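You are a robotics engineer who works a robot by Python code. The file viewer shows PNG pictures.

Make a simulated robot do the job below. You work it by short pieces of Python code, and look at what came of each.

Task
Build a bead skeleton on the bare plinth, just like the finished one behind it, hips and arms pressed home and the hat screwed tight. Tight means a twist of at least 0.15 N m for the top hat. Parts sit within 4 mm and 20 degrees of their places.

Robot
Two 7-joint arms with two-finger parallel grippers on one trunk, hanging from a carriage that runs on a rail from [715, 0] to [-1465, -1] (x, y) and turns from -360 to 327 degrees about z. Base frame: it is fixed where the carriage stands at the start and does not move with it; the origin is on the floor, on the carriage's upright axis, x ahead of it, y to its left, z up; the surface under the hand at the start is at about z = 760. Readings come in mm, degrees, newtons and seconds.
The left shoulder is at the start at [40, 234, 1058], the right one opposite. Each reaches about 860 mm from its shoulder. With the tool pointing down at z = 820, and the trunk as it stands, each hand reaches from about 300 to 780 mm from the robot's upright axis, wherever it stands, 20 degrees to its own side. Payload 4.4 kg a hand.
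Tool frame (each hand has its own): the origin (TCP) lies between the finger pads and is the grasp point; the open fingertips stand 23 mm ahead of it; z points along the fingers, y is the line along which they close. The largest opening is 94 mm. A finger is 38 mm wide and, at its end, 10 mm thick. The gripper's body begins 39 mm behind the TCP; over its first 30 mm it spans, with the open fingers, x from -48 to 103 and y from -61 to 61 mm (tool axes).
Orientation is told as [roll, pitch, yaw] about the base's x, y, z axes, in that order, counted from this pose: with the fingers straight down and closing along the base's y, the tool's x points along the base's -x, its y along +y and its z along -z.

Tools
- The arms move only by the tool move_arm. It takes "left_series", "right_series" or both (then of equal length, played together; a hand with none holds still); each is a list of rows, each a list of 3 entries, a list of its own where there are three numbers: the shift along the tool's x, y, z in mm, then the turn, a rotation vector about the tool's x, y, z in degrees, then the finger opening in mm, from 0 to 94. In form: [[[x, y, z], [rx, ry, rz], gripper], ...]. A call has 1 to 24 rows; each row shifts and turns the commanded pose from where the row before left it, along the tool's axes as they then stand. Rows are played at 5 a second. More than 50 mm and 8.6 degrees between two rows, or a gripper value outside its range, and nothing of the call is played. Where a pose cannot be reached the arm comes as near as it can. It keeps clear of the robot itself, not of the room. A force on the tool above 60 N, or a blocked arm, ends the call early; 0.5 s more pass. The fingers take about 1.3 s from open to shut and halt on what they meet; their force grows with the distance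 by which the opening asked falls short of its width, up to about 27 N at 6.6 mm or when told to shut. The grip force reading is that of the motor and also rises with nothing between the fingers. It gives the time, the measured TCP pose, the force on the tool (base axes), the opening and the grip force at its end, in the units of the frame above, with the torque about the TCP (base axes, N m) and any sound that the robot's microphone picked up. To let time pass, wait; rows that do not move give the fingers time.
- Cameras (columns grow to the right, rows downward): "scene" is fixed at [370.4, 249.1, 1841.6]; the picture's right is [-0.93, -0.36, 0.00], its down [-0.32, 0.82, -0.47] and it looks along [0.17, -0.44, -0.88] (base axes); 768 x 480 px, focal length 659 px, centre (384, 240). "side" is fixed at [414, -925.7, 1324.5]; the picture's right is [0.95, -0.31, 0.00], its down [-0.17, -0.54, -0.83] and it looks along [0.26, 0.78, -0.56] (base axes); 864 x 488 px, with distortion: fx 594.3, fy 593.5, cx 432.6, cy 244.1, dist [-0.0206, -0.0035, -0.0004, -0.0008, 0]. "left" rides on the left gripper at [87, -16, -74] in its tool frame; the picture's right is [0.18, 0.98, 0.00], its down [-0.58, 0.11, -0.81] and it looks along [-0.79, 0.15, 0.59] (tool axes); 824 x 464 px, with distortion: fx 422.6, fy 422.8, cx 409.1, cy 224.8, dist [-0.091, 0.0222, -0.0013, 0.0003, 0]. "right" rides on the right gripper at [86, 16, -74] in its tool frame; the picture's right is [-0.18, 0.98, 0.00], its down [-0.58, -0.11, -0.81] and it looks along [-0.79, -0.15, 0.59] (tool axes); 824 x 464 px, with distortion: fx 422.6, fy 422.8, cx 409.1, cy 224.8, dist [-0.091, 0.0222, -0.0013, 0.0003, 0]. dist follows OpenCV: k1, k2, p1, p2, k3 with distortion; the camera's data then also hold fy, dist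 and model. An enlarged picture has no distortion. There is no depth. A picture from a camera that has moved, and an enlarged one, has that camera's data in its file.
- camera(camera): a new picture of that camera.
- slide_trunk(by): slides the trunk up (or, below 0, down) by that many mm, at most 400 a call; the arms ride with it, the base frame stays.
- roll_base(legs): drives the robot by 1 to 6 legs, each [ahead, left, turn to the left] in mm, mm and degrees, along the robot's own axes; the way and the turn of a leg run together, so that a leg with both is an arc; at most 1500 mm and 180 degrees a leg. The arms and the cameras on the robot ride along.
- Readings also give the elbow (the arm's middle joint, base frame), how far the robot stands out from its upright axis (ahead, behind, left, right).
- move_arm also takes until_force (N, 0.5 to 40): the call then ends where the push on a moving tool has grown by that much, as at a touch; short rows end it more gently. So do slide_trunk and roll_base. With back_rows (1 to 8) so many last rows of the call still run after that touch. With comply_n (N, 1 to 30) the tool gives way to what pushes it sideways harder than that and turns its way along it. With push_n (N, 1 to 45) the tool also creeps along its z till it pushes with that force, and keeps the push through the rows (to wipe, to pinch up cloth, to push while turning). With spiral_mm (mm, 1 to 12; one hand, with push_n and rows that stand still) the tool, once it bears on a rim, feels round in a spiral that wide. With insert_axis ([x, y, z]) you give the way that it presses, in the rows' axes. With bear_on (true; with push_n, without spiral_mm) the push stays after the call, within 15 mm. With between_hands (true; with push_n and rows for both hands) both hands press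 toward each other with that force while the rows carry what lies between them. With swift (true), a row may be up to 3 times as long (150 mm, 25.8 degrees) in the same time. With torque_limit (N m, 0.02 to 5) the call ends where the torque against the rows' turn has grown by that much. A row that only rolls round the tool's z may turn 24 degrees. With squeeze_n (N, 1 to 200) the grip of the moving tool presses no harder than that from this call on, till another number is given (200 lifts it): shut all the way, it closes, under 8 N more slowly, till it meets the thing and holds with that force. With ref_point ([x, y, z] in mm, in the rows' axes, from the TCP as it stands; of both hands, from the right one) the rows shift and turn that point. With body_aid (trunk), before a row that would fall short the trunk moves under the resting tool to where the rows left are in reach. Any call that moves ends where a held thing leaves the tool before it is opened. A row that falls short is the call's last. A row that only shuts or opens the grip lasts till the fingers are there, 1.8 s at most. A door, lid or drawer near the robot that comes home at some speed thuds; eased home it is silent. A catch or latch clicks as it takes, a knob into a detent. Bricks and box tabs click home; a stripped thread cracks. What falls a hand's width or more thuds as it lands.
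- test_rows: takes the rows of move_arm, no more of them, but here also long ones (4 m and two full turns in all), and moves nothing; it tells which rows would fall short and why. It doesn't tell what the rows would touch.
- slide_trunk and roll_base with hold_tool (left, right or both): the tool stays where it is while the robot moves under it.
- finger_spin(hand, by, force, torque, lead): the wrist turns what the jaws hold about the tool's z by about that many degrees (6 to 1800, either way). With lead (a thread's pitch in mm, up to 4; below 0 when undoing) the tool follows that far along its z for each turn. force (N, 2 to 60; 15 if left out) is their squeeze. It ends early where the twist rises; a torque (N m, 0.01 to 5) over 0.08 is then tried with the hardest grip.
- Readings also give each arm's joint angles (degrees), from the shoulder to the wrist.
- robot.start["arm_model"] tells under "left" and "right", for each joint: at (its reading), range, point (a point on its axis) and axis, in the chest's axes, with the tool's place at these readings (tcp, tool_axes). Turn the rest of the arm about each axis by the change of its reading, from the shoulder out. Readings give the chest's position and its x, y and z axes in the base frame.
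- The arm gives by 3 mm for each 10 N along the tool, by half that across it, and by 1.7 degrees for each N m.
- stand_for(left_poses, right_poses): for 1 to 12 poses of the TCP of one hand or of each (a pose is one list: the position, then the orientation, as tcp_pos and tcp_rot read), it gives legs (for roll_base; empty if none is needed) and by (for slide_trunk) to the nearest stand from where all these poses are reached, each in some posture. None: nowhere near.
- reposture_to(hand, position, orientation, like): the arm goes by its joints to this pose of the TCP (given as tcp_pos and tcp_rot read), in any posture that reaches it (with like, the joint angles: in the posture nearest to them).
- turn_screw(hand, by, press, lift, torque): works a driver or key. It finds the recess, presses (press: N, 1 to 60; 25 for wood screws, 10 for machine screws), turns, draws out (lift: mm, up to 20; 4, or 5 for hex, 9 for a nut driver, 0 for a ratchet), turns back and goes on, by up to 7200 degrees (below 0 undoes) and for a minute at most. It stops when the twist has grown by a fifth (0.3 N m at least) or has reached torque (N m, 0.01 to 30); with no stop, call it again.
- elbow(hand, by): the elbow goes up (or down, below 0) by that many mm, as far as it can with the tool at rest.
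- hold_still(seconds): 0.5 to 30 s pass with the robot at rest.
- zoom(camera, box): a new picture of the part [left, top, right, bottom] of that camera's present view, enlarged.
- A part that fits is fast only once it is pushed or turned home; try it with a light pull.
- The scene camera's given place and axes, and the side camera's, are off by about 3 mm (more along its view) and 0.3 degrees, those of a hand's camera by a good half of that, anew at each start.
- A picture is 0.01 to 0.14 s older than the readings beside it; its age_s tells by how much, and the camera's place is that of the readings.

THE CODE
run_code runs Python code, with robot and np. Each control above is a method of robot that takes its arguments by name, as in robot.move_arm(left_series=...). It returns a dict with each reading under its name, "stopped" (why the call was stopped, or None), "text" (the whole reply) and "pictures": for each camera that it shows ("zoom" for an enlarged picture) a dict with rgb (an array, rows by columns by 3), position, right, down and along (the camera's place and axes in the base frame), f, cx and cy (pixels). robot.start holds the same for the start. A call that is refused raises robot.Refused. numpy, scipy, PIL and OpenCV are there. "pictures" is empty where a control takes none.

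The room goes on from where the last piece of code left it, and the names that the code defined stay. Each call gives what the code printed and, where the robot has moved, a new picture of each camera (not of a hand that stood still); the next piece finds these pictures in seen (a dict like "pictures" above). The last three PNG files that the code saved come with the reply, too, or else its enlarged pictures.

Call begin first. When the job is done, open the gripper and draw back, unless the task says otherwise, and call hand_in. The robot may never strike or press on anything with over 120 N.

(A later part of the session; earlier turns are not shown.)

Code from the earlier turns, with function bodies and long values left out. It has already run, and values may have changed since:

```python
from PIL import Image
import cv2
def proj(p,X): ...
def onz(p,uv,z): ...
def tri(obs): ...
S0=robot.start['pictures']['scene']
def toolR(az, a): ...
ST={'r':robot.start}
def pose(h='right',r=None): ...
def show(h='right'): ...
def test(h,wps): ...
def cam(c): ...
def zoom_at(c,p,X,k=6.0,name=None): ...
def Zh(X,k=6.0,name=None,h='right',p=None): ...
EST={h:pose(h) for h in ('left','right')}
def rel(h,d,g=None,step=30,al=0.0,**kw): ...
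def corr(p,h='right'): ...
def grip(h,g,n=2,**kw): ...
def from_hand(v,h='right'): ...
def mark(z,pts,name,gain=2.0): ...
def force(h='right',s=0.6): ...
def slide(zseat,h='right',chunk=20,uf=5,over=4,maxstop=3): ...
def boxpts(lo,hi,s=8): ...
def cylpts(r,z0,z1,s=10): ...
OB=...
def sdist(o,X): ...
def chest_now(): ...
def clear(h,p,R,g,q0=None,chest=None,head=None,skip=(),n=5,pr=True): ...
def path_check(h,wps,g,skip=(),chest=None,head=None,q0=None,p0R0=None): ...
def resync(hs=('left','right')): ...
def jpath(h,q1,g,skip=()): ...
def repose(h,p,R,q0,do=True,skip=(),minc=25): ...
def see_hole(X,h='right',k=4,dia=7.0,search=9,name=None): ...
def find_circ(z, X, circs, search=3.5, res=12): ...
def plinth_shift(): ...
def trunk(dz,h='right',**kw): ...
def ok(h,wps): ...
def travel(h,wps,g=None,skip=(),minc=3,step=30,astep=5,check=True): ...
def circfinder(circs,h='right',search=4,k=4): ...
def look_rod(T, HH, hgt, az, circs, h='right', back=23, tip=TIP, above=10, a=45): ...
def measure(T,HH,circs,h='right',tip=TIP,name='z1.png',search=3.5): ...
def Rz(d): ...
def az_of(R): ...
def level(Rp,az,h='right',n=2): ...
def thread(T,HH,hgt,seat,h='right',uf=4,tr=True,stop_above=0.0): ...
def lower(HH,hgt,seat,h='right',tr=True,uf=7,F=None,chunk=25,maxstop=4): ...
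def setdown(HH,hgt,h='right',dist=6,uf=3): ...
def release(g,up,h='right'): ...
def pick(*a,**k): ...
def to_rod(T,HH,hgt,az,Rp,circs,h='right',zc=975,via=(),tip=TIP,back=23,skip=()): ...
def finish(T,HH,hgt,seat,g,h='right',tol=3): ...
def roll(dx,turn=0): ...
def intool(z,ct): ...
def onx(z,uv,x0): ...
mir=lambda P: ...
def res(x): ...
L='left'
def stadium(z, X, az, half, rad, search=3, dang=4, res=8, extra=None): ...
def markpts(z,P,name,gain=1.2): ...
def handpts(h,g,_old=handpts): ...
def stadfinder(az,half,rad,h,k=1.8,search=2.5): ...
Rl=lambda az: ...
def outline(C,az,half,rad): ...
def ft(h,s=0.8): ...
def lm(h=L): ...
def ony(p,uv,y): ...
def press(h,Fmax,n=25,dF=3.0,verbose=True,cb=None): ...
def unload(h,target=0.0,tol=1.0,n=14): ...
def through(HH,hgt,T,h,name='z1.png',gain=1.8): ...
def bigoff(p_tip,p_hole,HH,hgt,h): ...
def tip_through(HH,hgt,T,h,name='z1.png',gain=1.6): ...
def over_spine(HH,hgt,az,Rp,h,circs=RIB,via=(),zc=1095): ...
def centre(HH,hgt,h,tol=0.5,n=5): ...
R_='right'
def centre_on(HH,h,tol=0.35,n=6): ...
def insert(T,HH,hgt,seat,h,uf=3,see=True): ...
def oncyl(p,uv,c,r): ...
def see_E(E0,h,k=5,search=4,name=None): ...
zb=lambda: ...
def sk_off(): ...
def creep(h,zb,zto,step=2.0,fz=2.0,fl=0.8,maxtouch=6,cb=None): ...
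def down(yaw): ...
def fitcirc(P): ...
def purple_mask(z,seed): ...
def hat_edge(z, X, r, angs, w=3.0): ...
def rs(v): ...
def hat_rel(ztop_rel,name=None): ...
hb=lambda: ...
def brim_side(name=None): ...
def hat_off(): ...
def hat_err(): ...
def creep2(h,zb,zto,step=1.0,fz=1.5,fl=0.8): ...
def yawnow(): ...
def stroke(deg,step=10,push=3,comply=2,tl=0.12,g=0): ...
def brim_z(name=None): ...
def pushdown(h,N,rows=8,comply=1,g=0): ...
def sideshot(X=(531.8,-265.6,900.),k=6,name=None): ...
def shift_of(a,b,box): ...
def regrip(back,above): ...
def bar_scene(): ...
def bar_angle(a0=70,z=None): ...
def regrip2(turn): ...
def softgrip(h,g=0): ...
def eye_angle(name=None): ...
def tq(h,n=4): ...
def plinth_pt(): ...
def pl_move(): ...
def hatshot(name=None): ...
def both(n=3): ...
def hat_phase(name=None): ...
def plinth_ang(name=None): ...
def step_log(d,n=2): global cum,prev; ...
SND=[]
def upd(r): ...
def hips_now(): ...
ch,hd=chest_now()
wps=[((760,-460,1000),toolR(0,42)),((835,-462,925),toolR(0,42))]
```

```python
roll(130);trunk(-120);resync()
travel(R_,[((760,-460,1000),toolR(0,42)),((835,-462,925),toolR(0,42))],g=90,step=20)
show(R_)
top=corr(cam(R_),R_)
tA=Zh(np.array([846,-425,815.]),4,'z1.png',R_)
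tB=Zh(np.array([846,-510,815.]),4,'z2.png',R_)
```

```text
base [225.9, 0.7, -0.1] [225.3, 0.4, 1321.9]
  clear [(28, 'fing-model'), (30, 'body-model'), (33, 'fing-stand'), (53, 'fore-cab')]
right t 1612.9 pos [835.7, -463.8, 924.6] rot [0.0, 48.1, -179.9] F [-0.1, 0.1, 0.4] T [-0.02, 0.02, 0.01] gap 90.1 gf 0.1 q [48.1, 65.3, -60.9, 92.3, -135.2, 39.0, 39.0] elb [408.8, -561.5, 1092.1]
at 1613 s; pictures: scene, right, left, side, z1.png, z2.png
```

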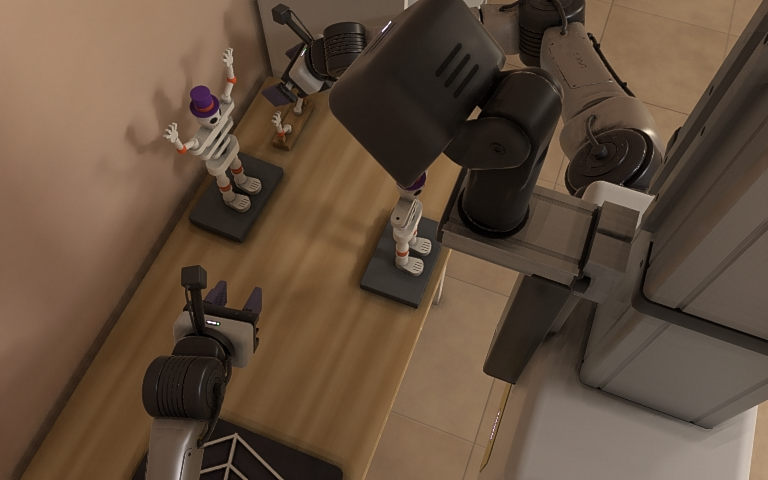

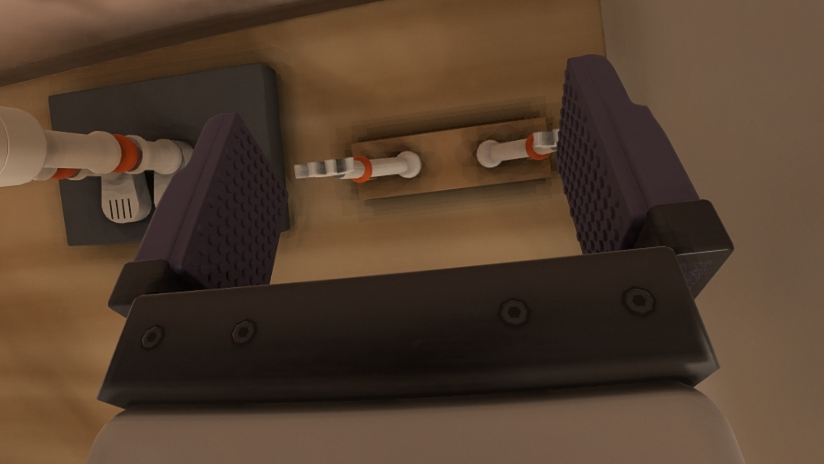

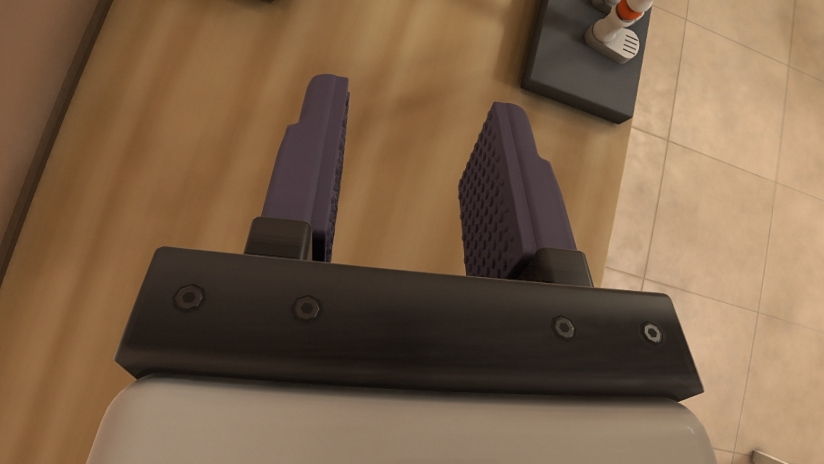

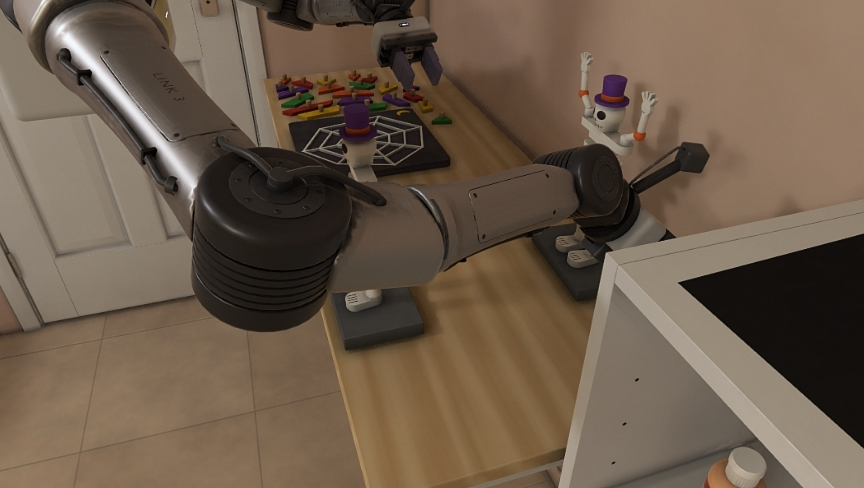

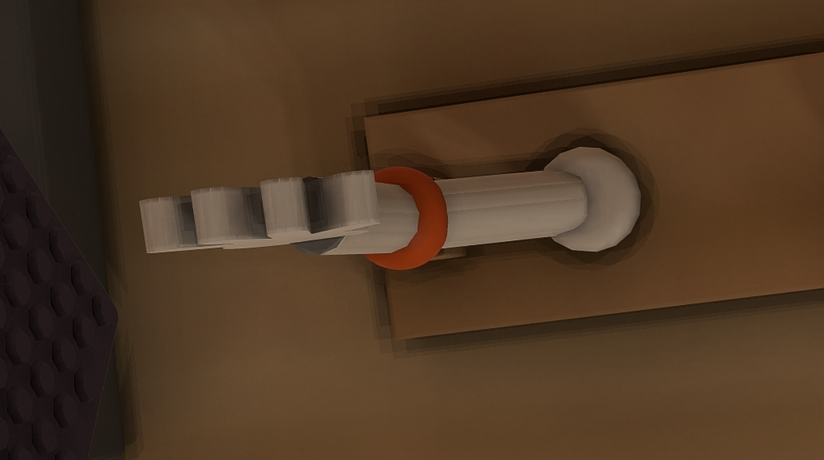

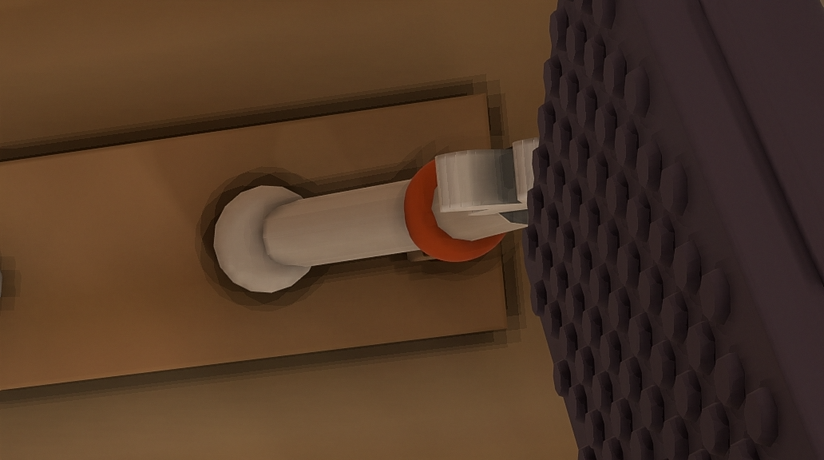

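```python
wps=[((770,-465,960),toolR(20,70)),((750,-475,950),toolR(100,90)),((748,-481,912),toolR(170,90))]
path_check(R_,wps,90)
travel(R_,wps,g=90,step=20);show(R_)
fA=Zh(np.array([846,-425,815.]),4,'z1.png',R_)
fB=Zh(np.array([846,-510,815.]),4,'z2.png',R_)
```

```text
[ 770. -465.  960.] q [  58.   70.  -62.   94. -102.   68.    2.] err 0.0 [(30, 'fing-model'), (43, 'body-model'), (45, 'fore-cab'), (47, 'fing-stand'), (53, 'wrist-cab')]
  [ 750. -475.  950.] q [  64.   65.  -69.   88. -100.   87.  -79.] err 0.0 [(19, 'cam-model'), (46, 'fore-cab'), (51, 'wrist-cab'), (54, 'body-cab'), (60, 'fing-cab')]
  [ 748. -481.  912.] q [  63.   65.  -73.   86. -101.   82. -150.] err 0.0 [(39, 'fore-cab'), (47, 'body-cab'), (49, 'wrist-cab'), (50, 'fing-cab'), (55, 'fing-stand')]
  clear [(19, 'cam-model'), (28, 'fing-model'), (39, 'body-model'), (39, 'fore-cab')]
right t 1622.1 pos [747.6, -480.9, 912.5] rot [0.1, 0.1, -10.1] F [0.1, -0.1, 0.3] T [-0.03, 0.01, -0.01] gap 90.1 gf 0.1 q [64.8, 64.9, -75.4, 85.6, -99.7, 81.1, -150.1] elb [434.7, -561.3, 1130.8]
at 1622 s; pictures: scene, right, side, z1.png, z2.png
```

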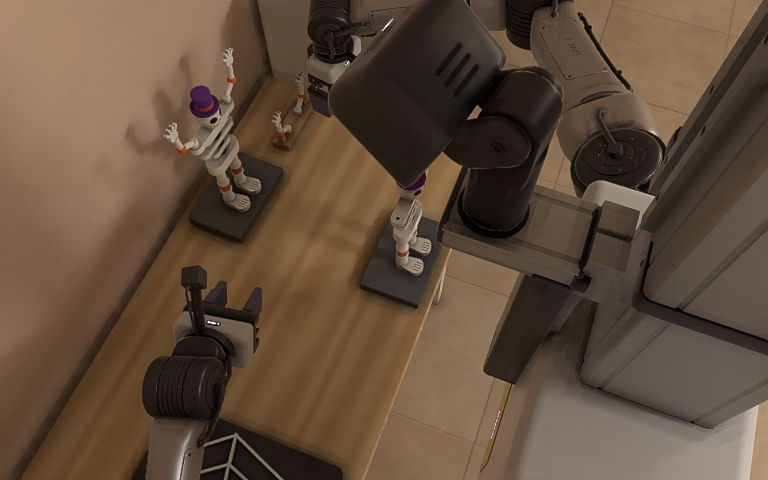

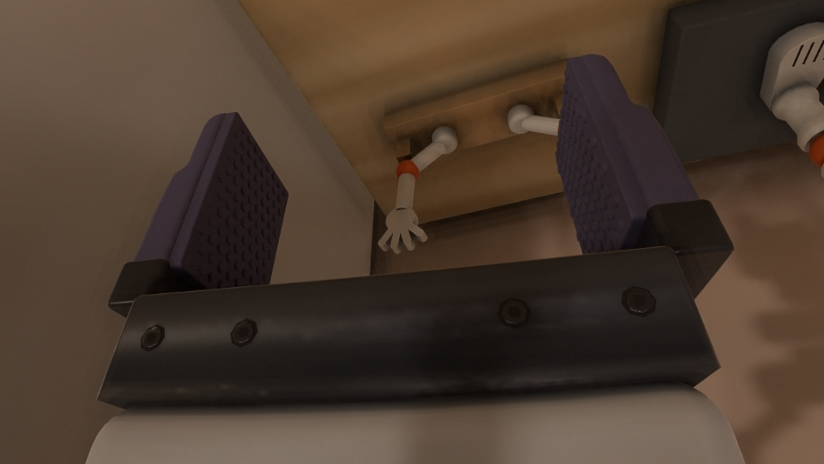

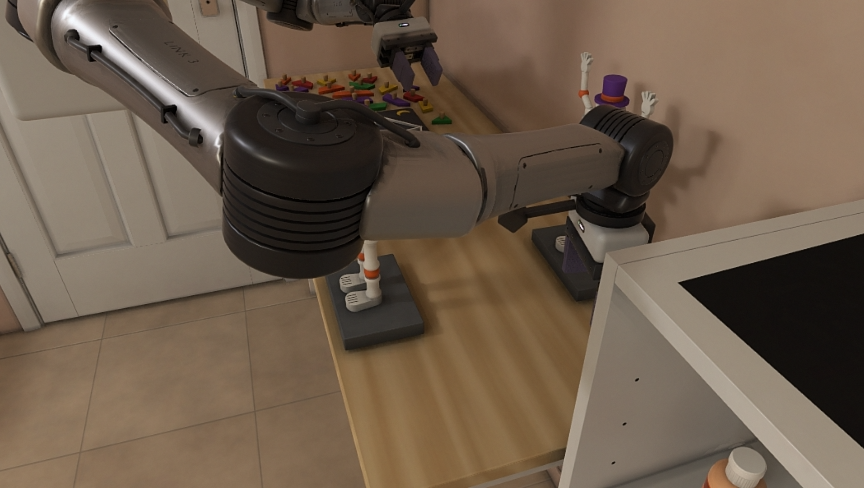

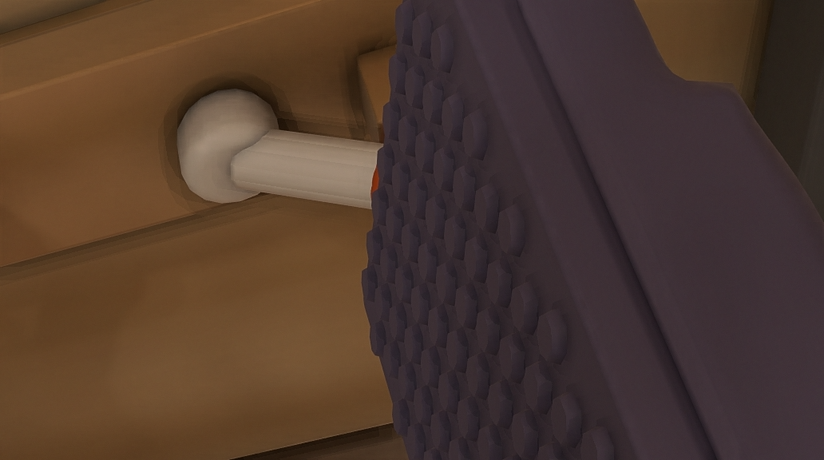

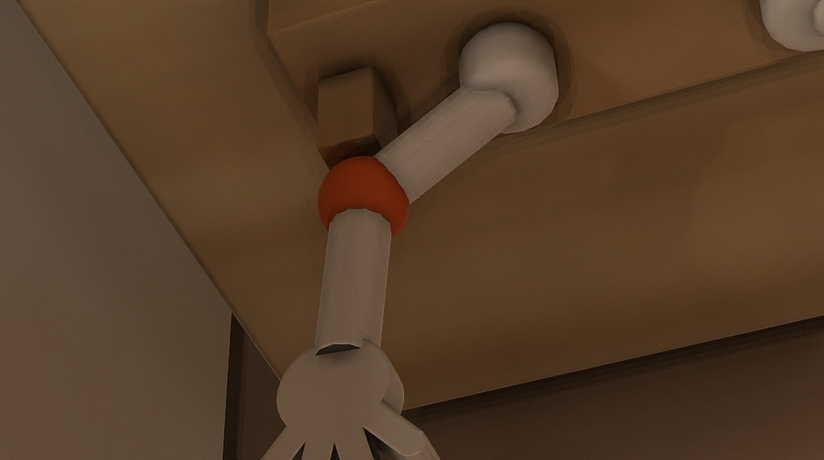

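```python
def planeview(p,x0,yc,zc,hy,hz,res=7,gain=1.6):
    # plane x=x0 seen from the robot: +y left, +z up
    nw=int(2*hy*res);nh=int(2*hz*res);j,i=np.meshgrid(np.arange(nw),np.arange(nh))
    X=np.stack([np.full(i.shape,float(x0)),yc+hy-(j+.5)/res,zc+hz-(i+.5)/res],-1).reshape(-1,3);u=proj(p,X)
    im=cv2.remap(p['rgb'],u[:,0].reshape(nh,nw).astype(np.float32),u[:,1].reshape(nh,nw).astype(np.float32),cv2.INTER_LINEAR)
    o=np.clip(im*float(gain),0,255).astype(np.uint8)
    for gz in np.arange(np.ceil((zc-hz)/10)*10,zc+hz,10):
        y=int((zc+hz-gz)*res);cv2.putText(o,str(int(gz)),(0,y+4),0,0.4,(255,255,0),1)
        for gy in np.arange(np.ceil((yc-hy)/10)*10,yc+hy,10): cv2.drawMarker(o,(int((yc+hy-gy)*res),y),(0,255,255),cv2.MARKER_CROSS,7,1)
    for gy in np.arange(np.ceil((yc-hy)/10)*10,yc+hy,10): cv2.putText(o,str(int(gy)),(int((yc+hy-gy)*res)-15,12),0,0.4,(255,255,0),1)
    return o
print('A barrel',onz(tA,(590,199),780),'elbow',onz(tA,(399,218),799),'tips',onz(tA,(283,207),861),onz(tA,(352,198),856),onz(tA,(212,215),860),onz(tA,(160,225),852))
print('B barrel',onz(tB,(268,239),780),'elbow',onz(tB,(457,209),799),'tip',onz(tB,(455,181),856))
print('B tri barrel',tri([(tB,(268,239)),(fB,(508,77))]),'elbow',tri([(tB,(457,209)),(fB,(364,200))]))
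print('A tri barrel',tri([(tA,(590,199)),(fA,(229,146))]))
fB2=Zh(np.array([846,-510,825.]),3,None,R_)
travel(R_,[((748,-425,912),toolR(170,90))],g=90,step=20)
fA2=Zh(np.array([846,-425,825.]),3,None,R_)
Image.fromarray(np.hstack([planeview(fA2,846.5,-425,818,35,52),planeview(fB2,846.5,-510,818,35,52)])).save('z1.png')
```

```text
A barrel [ 849.13 -444.99  780.  ] elbow [ 849.03 -419.07  799.  ] tips [ 848.62 -422.05  861.  ] [ 848.95 -428.52  856.  ] [ 848.84 -413.48  860.  ] [ 849.03 -404.03  852.  ]
B barrel [ 849.25 -494.55  780.  ] elbow [ 849.1  -519.76  799.  ] tip [ 849.09 -510.27  856.  ]
B tri barrel (array([ 849.14, -494.01,  783.71]), [0.34, 0.34]) elbow (array([ 848.95, -518.83,  802.89]), [0.28, 0.28])
A tri barrel (array([ 849.  , -445.17,  783.66]), [0.31, 0.31])
  clear [(38, 'wrist-model'), (49, 'body-model'), (50, 'fore-cab'), (50, 'fore-model')]
at 1623 s; pictures: scene, right, side, z1.png
```

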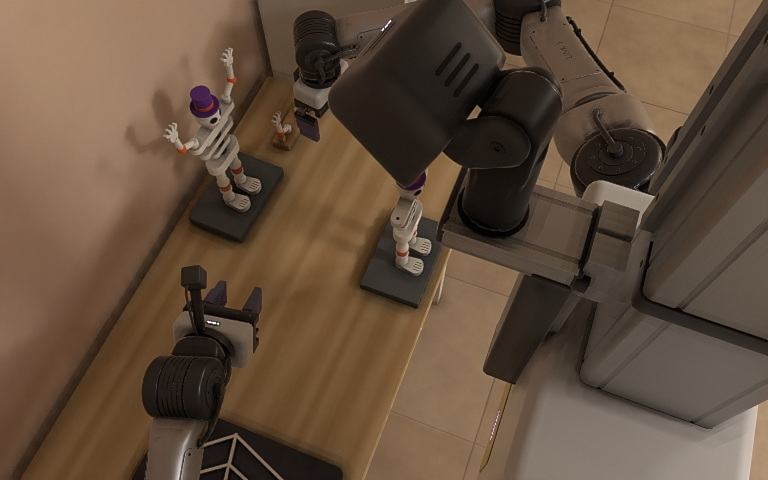

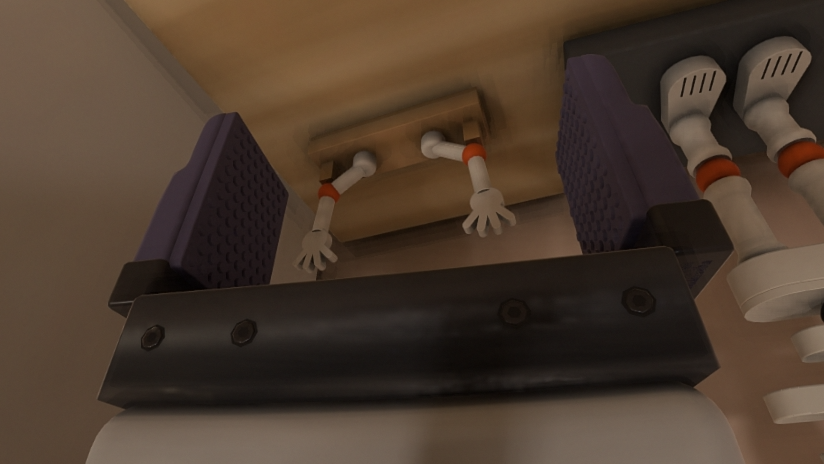

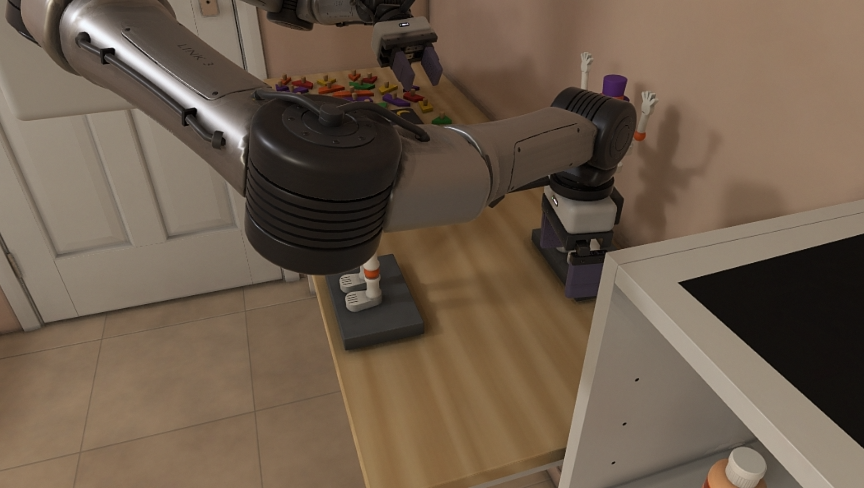

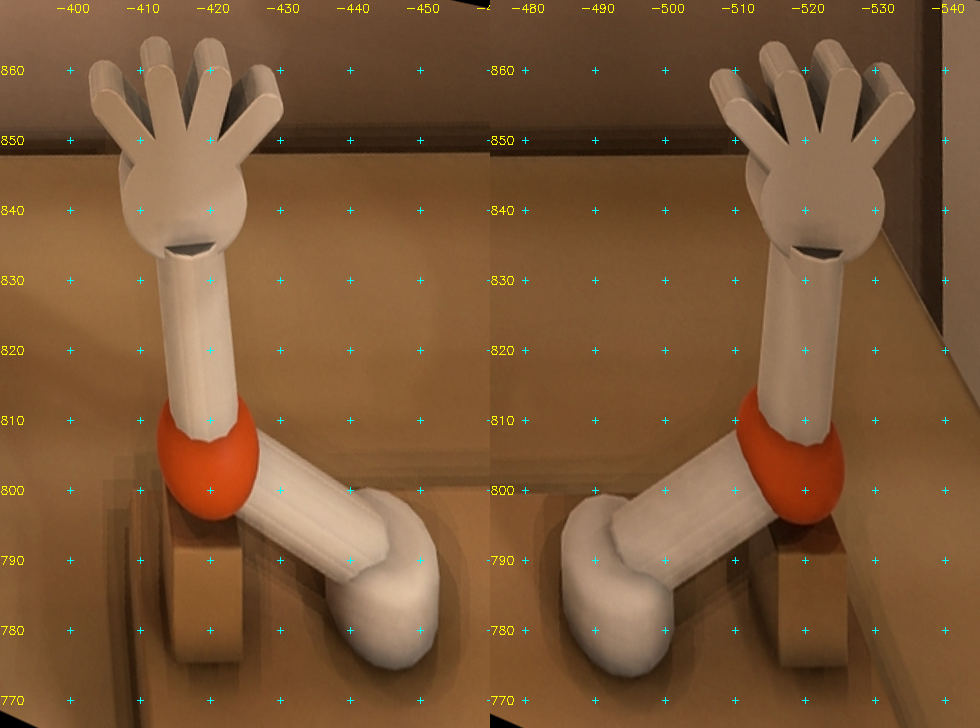

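```python
print('cabinet foot',onz(top,(601,20),760),onz(top,(606,60),760))
OB.pop('stand',None)
OB['stbase']=('b',[830,-530,760],[868,-408,795]);OB['armA']=('b',[841,-454,777],[857,-402,861]);OB['armB']=('b',[841,-536,777],[857,-485,861])
RB=toolR(90,108);RA=toolR(-90,108)
PB=np.array([849.1,-515.4,861.4]);PA=np.array([849.0,-423.4,861.4])
wps=[((770,-470,930),toolR(110,98)),((800,-500,915),RB),(PB+[0,0,45],RB),(PB,RB)]
print(test(R_,wps));q=path_check(R_,wps,22,skip=('armB',))
print('A')
wps2=[((760,-450,960),toolR(0,90)),((780,-450,930),toolR(-80,100)),(PA+[0,0,45],RA),(PA,RA)]
path_check(R_,wps2,22,skip=('armB','armA'),q0=q,p0R0=(np.array([760,-470,960.]),toolR(90,90)))
```

```text
cabinet foot [ 923.7  -572.02  760.  ] [ 899.03 -572.52  760.  ]
every row is in reach
  [ 770. -470.  930.] q [  65.   62.  -73.   87. -109.   85.  -85.] err 0.0 [(40, 'wrist-model'), (45, 'body-model'), (52, 'fore-model'), (60, 'fore-cab'), (64, 'fing-armA')]
  [ 800. -500.  915.] q [  67.   56.  -75.   76. -119.   89.  -69.] err 0.0 [(-1, 'cam-model'), (21, 'wrist-model'), (33, 'fore-model'), (48, 'fing-armA'), (49, 'body-model')]
  [ 849. -515.  906.] q [  69.   47.  -75.   58. -119.   85.  -78.] err 0.0 [(-2, 'cam-model'), (21, 'wrist-model'), (33, 'fore-model'), (44, 'wrist-wall'), (47, 'body-cab')]
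  [ 849. -515.  861.] q [  66.   45.  -76.   53. -120.   80.  -79.] err 0.0 [(5, 'cam-model'), (28, 'wrist-model'), (30, 'cam-armA'), (38, 'body-armA'), (39, 'fing-stbase')]
A
  [ 760. -450.  960.] q [  63.   62.  -65.   89. -102.   90.   24.] err 0.0 [(-1, 'cam-model'), (51, 'wrist-model'), (52, 'body-model'), (59, 'fore-cab'), (63, 'fore-model')]
  [ 780. -450.  930.] q [ 59.  58. -61.  78. -96.  88.  96.] err 0.0 [(14, 'cam-cab'), (43, 'fore-cab'), (44, 'body-model'), (46, 'wrist-model'), (55, 'wrist-cab')]
  [ 849. -423.  906.] q [ 62.  45. -59.  57. -93.  86.  96.] err 0.0 [(19, 'body-model'), (23, 'cam-cab'), (23, 'fing-model'), (36, 'wrist-model'), (44, 'wrist-wall')]
  [ 849. -423.  861.] q [ 59.  43. -60.  52. -94.  82.  92.] err 0.0 [(19, 'body-model'), (23, 'fing-model'), (33, 'cam-cab'), (36, 'wrist-model'), (39, 'fing-stbase')]
at 1623 s; pictures: scene, side
```

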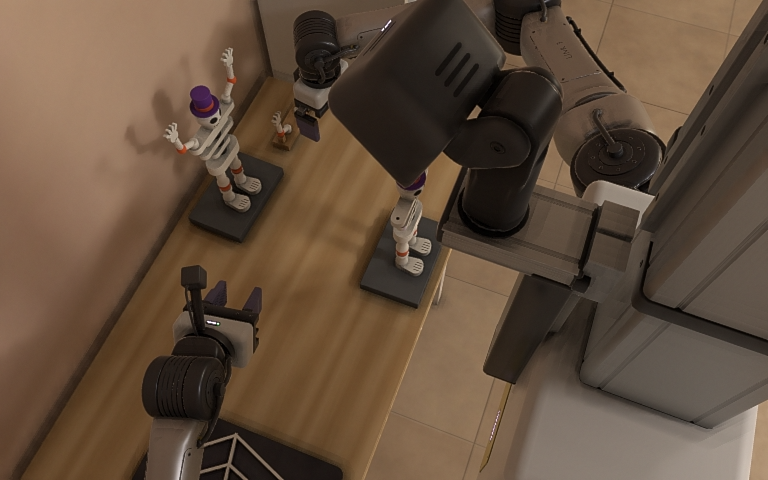

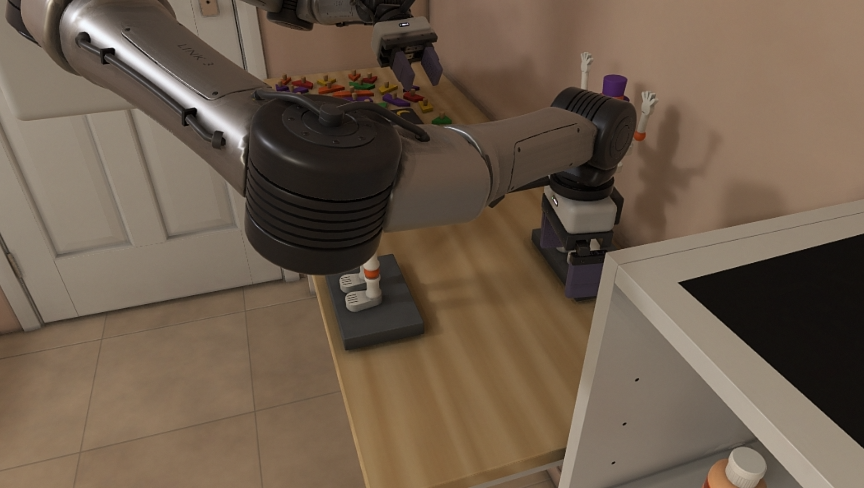

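```python
OB.pop('model',None)
OB['mlow']=('b',[830,-324,783],[895,-223,975]);OB['mbar']=('b',[858,-340,975],[892,-207,995]);OB['mtop']=('b',[848,-372,995],[902,-175,1082])
wps=[((770,-480,925),toolR(110,98)),((795,-512,895),RB),(PB+[0,0,35],RB),(PB,RB)]
print(test(R_,wps));q=path_check(R_,wps,22,skip=('armB',))
travel(R_,wps[:3],g=22,skip=('armB',),step=15);show(R_)
z=Zh(np.array([849,-522.,845]),3.5,'z1.png',R_);z1=z
```

```text
every row is in reach
  [ 770. -480.  925.] q [  65.   62.  -73.   86. -109.   84.  -87.] err 0.0 [(53, 'fore-cab'), (54, 'wrist-mtop'), (59, 'body-mtop'), (63, 'fing-armA'), (66, 'body-cab')]
  [ 795. -512.  895.] q [  65.   56.  -75.   75. -119.   86.  -70.] err 0.0 [(42, 'cam-mtop'), (43, 'wrist-mtop'), (49, 'fore-cab'), (50, 'body-cab'), (52, 'fing-armA')]
  [ 849. -515.  896.] q [  68.   47.  -75.   57. -119.   84.  -78.] err 0.0 [(31, 'wrist-mtop'), (37, 'cam-mtop'), (43, 'fore-mtop'), (44, 'wrist-wall'), (47, 'body-cab')]
  [ 849. -515.  861.] q [  66.   45.  -76.   53. -120.   80.  -79.] err 0.0 [(30, 'cam-armA'), (31, 'wrist-mtop'), (38, 'body-armA'), (39, 'fing-stbase'), (40, 'fing-armA')]
  clear [(31, 'wrist-mtop'), (37, 'cam-mtop'), (43, 'fore-mtop'), (44, 'wrist-wall')]
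right t 1629.4 pos [849.9, -515.9, 896.8] rot [0.1, -18.1, -90.2] F [-0.6, -0.5, 0.1] T [-0.02, 0.0, 0.0] gap 22.2 gf 0.1 q [68.2, 46.4, -74.6, 57.0, -120.1, 84.5, -78.5] elb [529.0, -488.5, 1109.6]
at 1629 s; pictures: scene, right, side, z1.png
```

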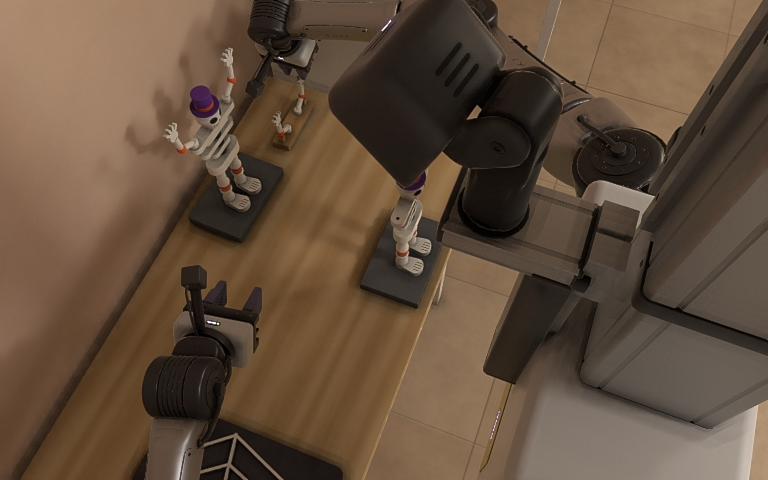

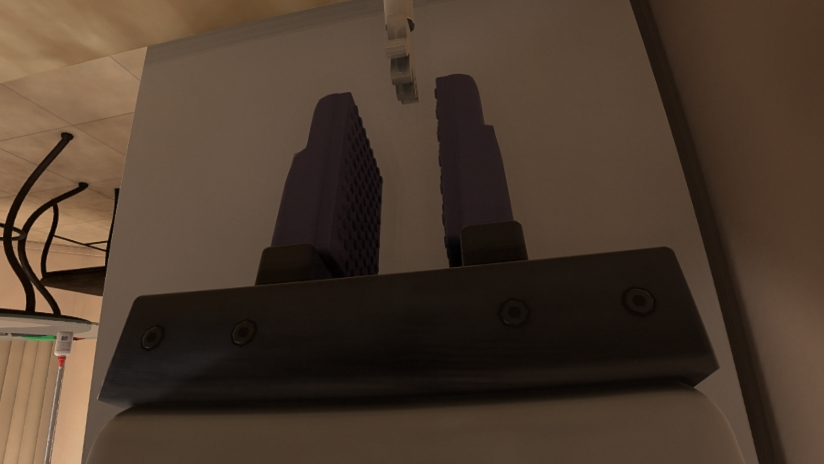

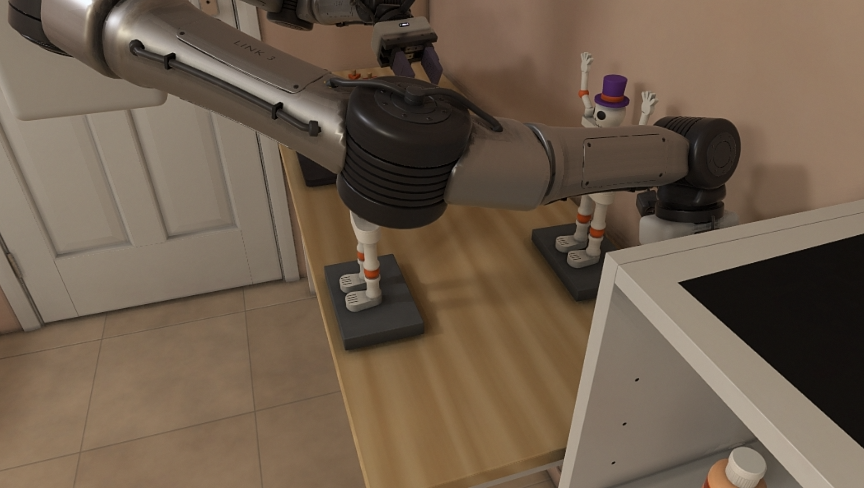

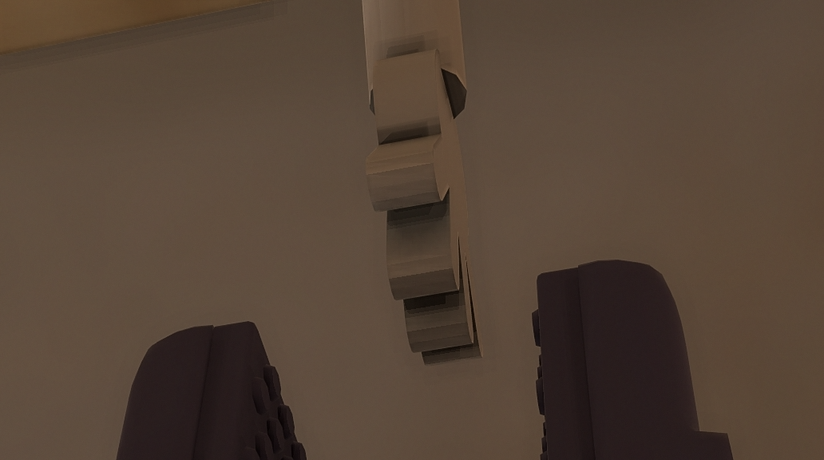

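```python
pts=[ony(z1,(408,206),-510.5),ony(z1,(424,297),-517),ony(z1,(442,349),-526.5)];print(np.round(pts,1),EST[R_][0])
dx=np.mean([p[0] for p in pts])-EST[R_][0][0]+0.43;print('dx',dx)
rel(R_,(dx,0,0),pad=1)
r=trunk(PB[2]-EST[R_][0][2],R_,until_force=2.5);show(R_)
z1=Zh(np.array([849,-522.,845]),3.0,None,R_)
o=np.clip(z1['rgb']*1.8,0,255).astype(np.uint8);P=EST[R_][0]
for Y in ([P[0]-3.4,-510.5,856],[P[0]+2.6,-510.5,856],[P[0]-3.4,-517,860],[P[0]+2.6,-517,860],[P[0]-5.4,-521.3,835],[P[0]+4.6,-521.3,835]):
    u=proj(z1,np.array(Y))[0];cv2.circle(o,(int(u[0]),int(u[1])),3,(0,255,0),-1)
Image.fromarray(o).save('z1.png')
z2=zoom_at('scene',S0,np.array([849,-515,830.]),7,'z2.png')
```

```text
[[ 850.3 -510.5  856.7]
 [ 850.1 -517.   861.4]
 [ 850.1 -526.5  860.4]] [ 849.38 -515.57  896.54]
dx 1.2166697677161482
right t 1632.8 pos [850.9, -517.1, 861.3] rot [0.2, -18.1, -90.2] F [0.0, 0.9, -0.2] T [0.0, -0.02, 0.0] gap 22.2 gf 0.0 q [68.8, 46.3, -76.2, 56.5, -119.2, 83.7, -78.3] elb [528.8, -487.1, 1073.3]
at 1633 s; pictures: scene, right, left, side, z1.png, z2.png
```

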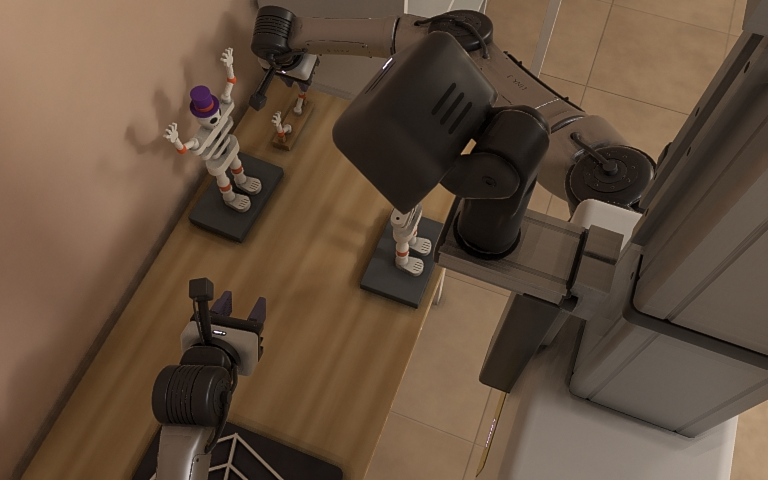

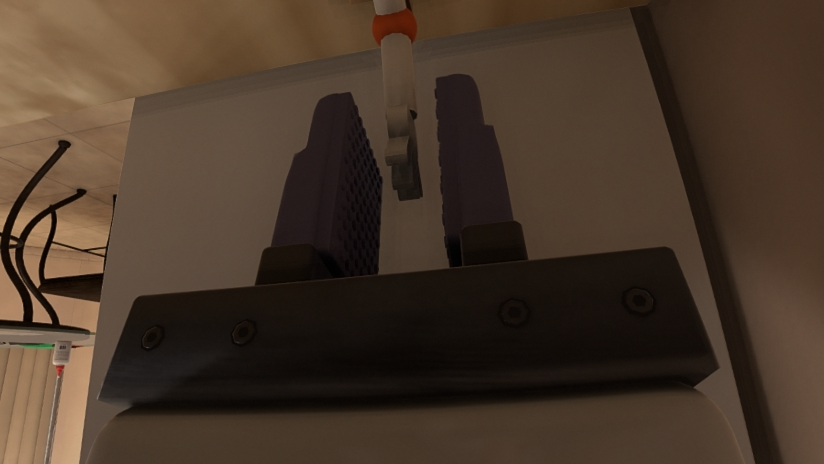

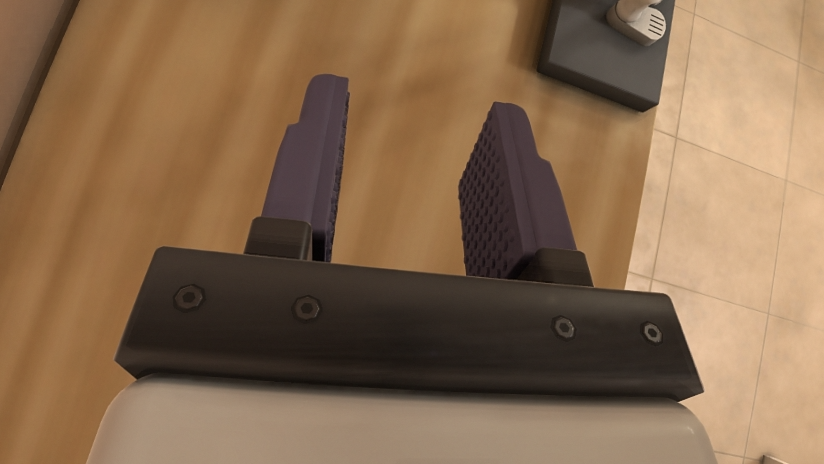

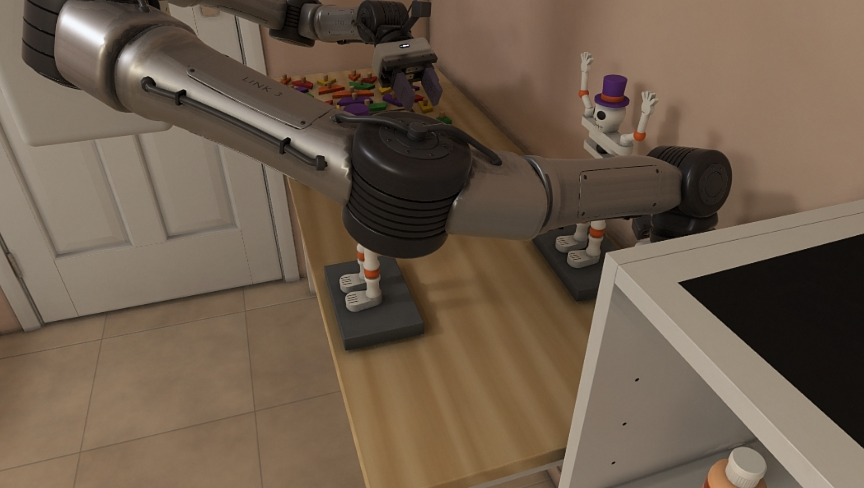

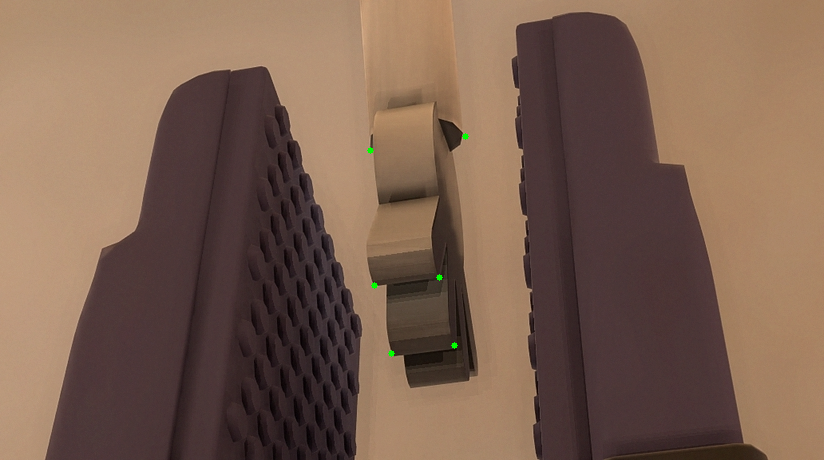

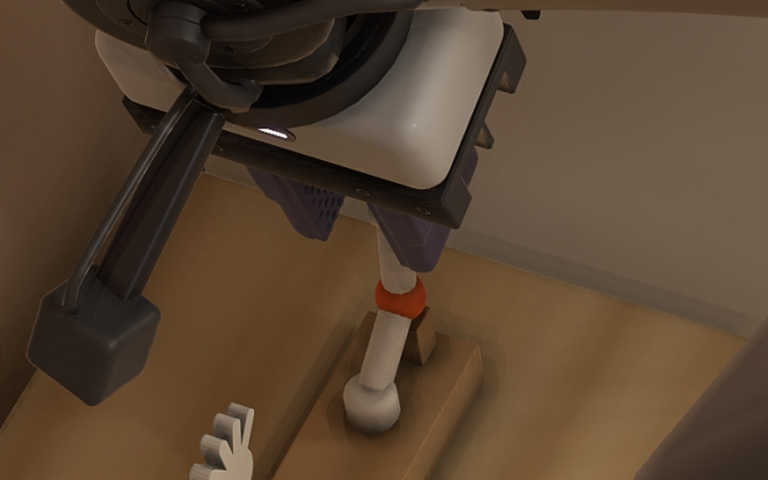

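```python
rel(R_,(-0.4,0,0),pad=1)
softgrip(R_);RpB=pose(R_)[1];PgB=EST[R_][0].copy()
zg0=Zh(EST[R_][0]+[0,-6,-35],2.5,'z1.png',R_)
for i in range(6):
    r=trunk(3.0,R_,until_force=4);F,Tq=ft(R_,0.5);print(EST[R_][0],F,Tq)
    if r['stopped']: break
zg1=Zh(EST[R_][0]+[0,-6,-35],2.5,'z3.png',R_)
z2=zoom_at('scene',S0,np.array([849,-505,810.]),7,'z2.png');show(R_)
```

```text
gripped [ 849.3 -516.3  861.2] [ 0.31  0.19 -0.04] [ 0.    0.01 -0.01] 5.4 26.9
[ 850.2  -515.57  864.4 ] [0.22 0.31 0.17] [ 0.   -0.04  0.  ]
[ 850.2  -515.57  867.4 ] [0.12 0.26 0.01] [0.03 0.01 0.02]
[ 850.2  -515.57  870.4 ] [ 0.35 -0.37 -0.18] [ 0.    0.   -0.01]
[ 850.2  -515.57  873.4 ] [-0.08  0.25  0.1 ] [ 0.02 -0.02  0.02]
[ 850.2  -515.57  876.4 ] [ 0.17 -0.03 -0.09] [-0.02 -0.01 -0.01]
[ 850.2  -515.57  879.4 ] [ 0.12 -0.25 -0.05] [-0.01  0.   -0.01]
right t 1645.8 pos [849.3, -515.9, 879.3] rot [0.1, -18.1, -90.2] F [-0.7, -0.1, 0.4] T [-0.01, 0.0, -0.01] gap 5.4 gf 27.0 q [68.8, 46.5, -76.1, 56.9, -119.2, 83.9, -78.2] elb [528.4, -488.3, 1091.6]
at 1646 s; pictures: scene, right, left, side, z1.png, z3.png, z2.png
```

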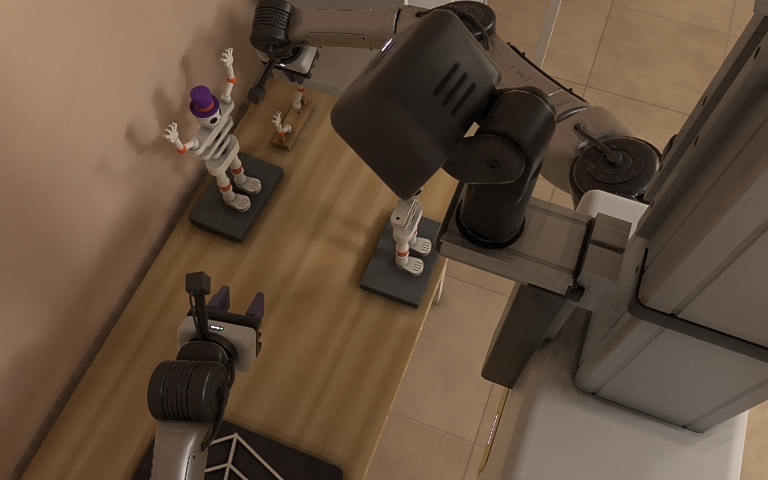

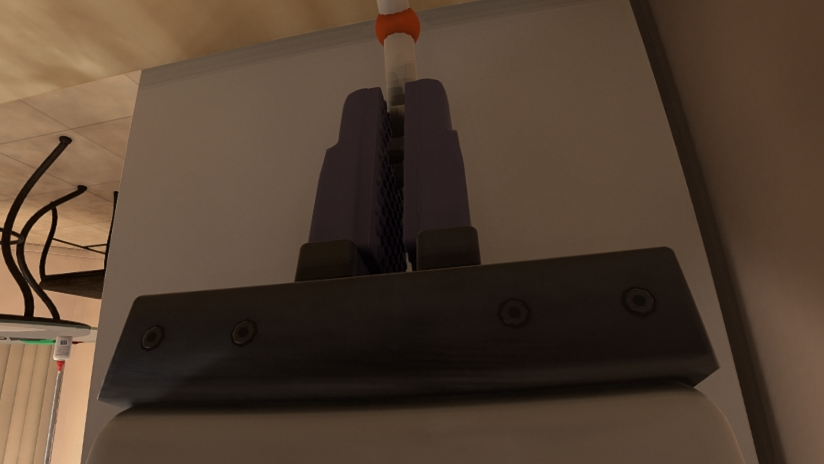

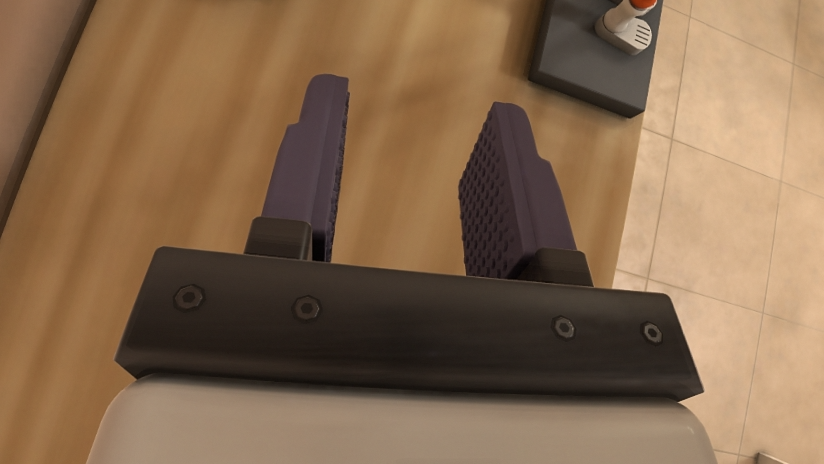

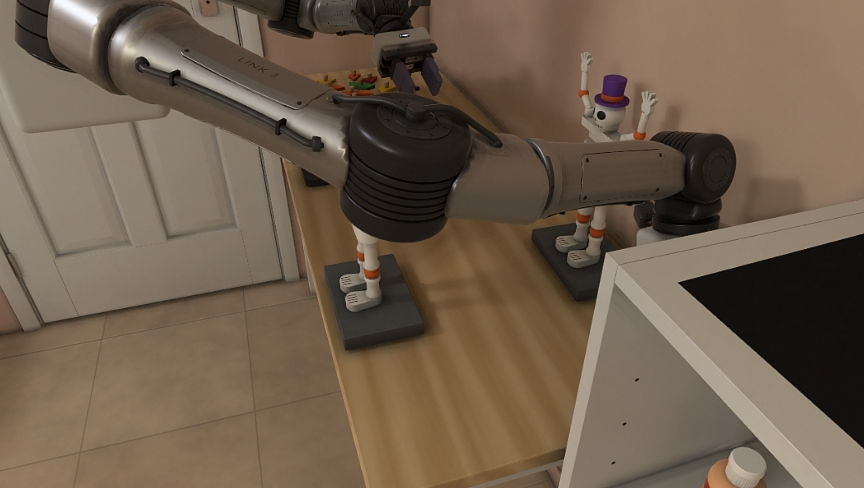

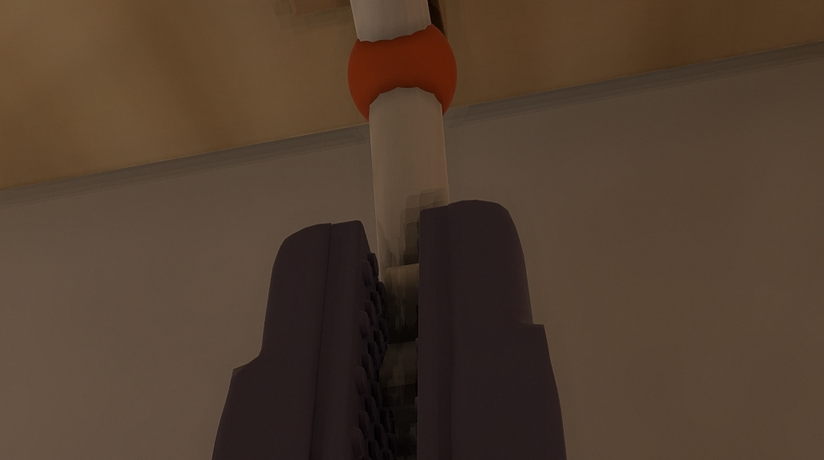

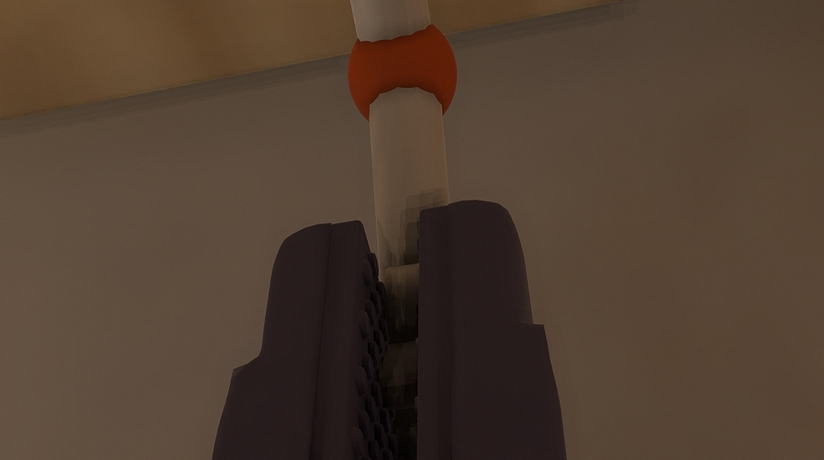

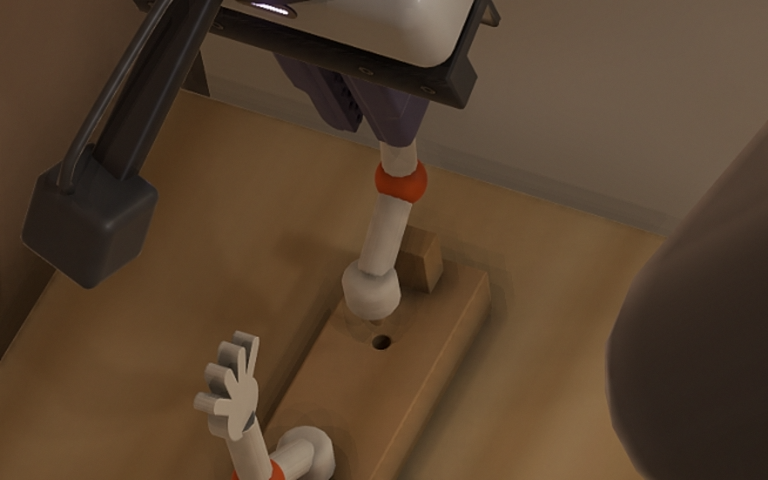

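```python
import inspect
print(pose(R_), pose(L))
print(OB.keys())
```

```text
(array([ 849.3, -515.9,  879.3]), array([[ 0.  ,  1.  ,  0.  ],
       [ 0.95, -0.  , -0.31],
       [-0.31,  0.  , -0.95]])) (array([686.5,  -0. , 991.1]), array([[ 0.08, -0.99,  0.15],
       [-0.49, -0.17, -0.85],
       [ 0.87, -0.01, -0.5 ]]))
dict_keys(['table', 'wall', 'cab', 'plinth', 'skel', 'web', 'mplinth', 'feet', 'spine', 'head', 'stbase', 'armA', 'armB', 'mlow', 'mbar', 'mtop'])
at 1646 s; pictures: none, as the robot has not moved
```

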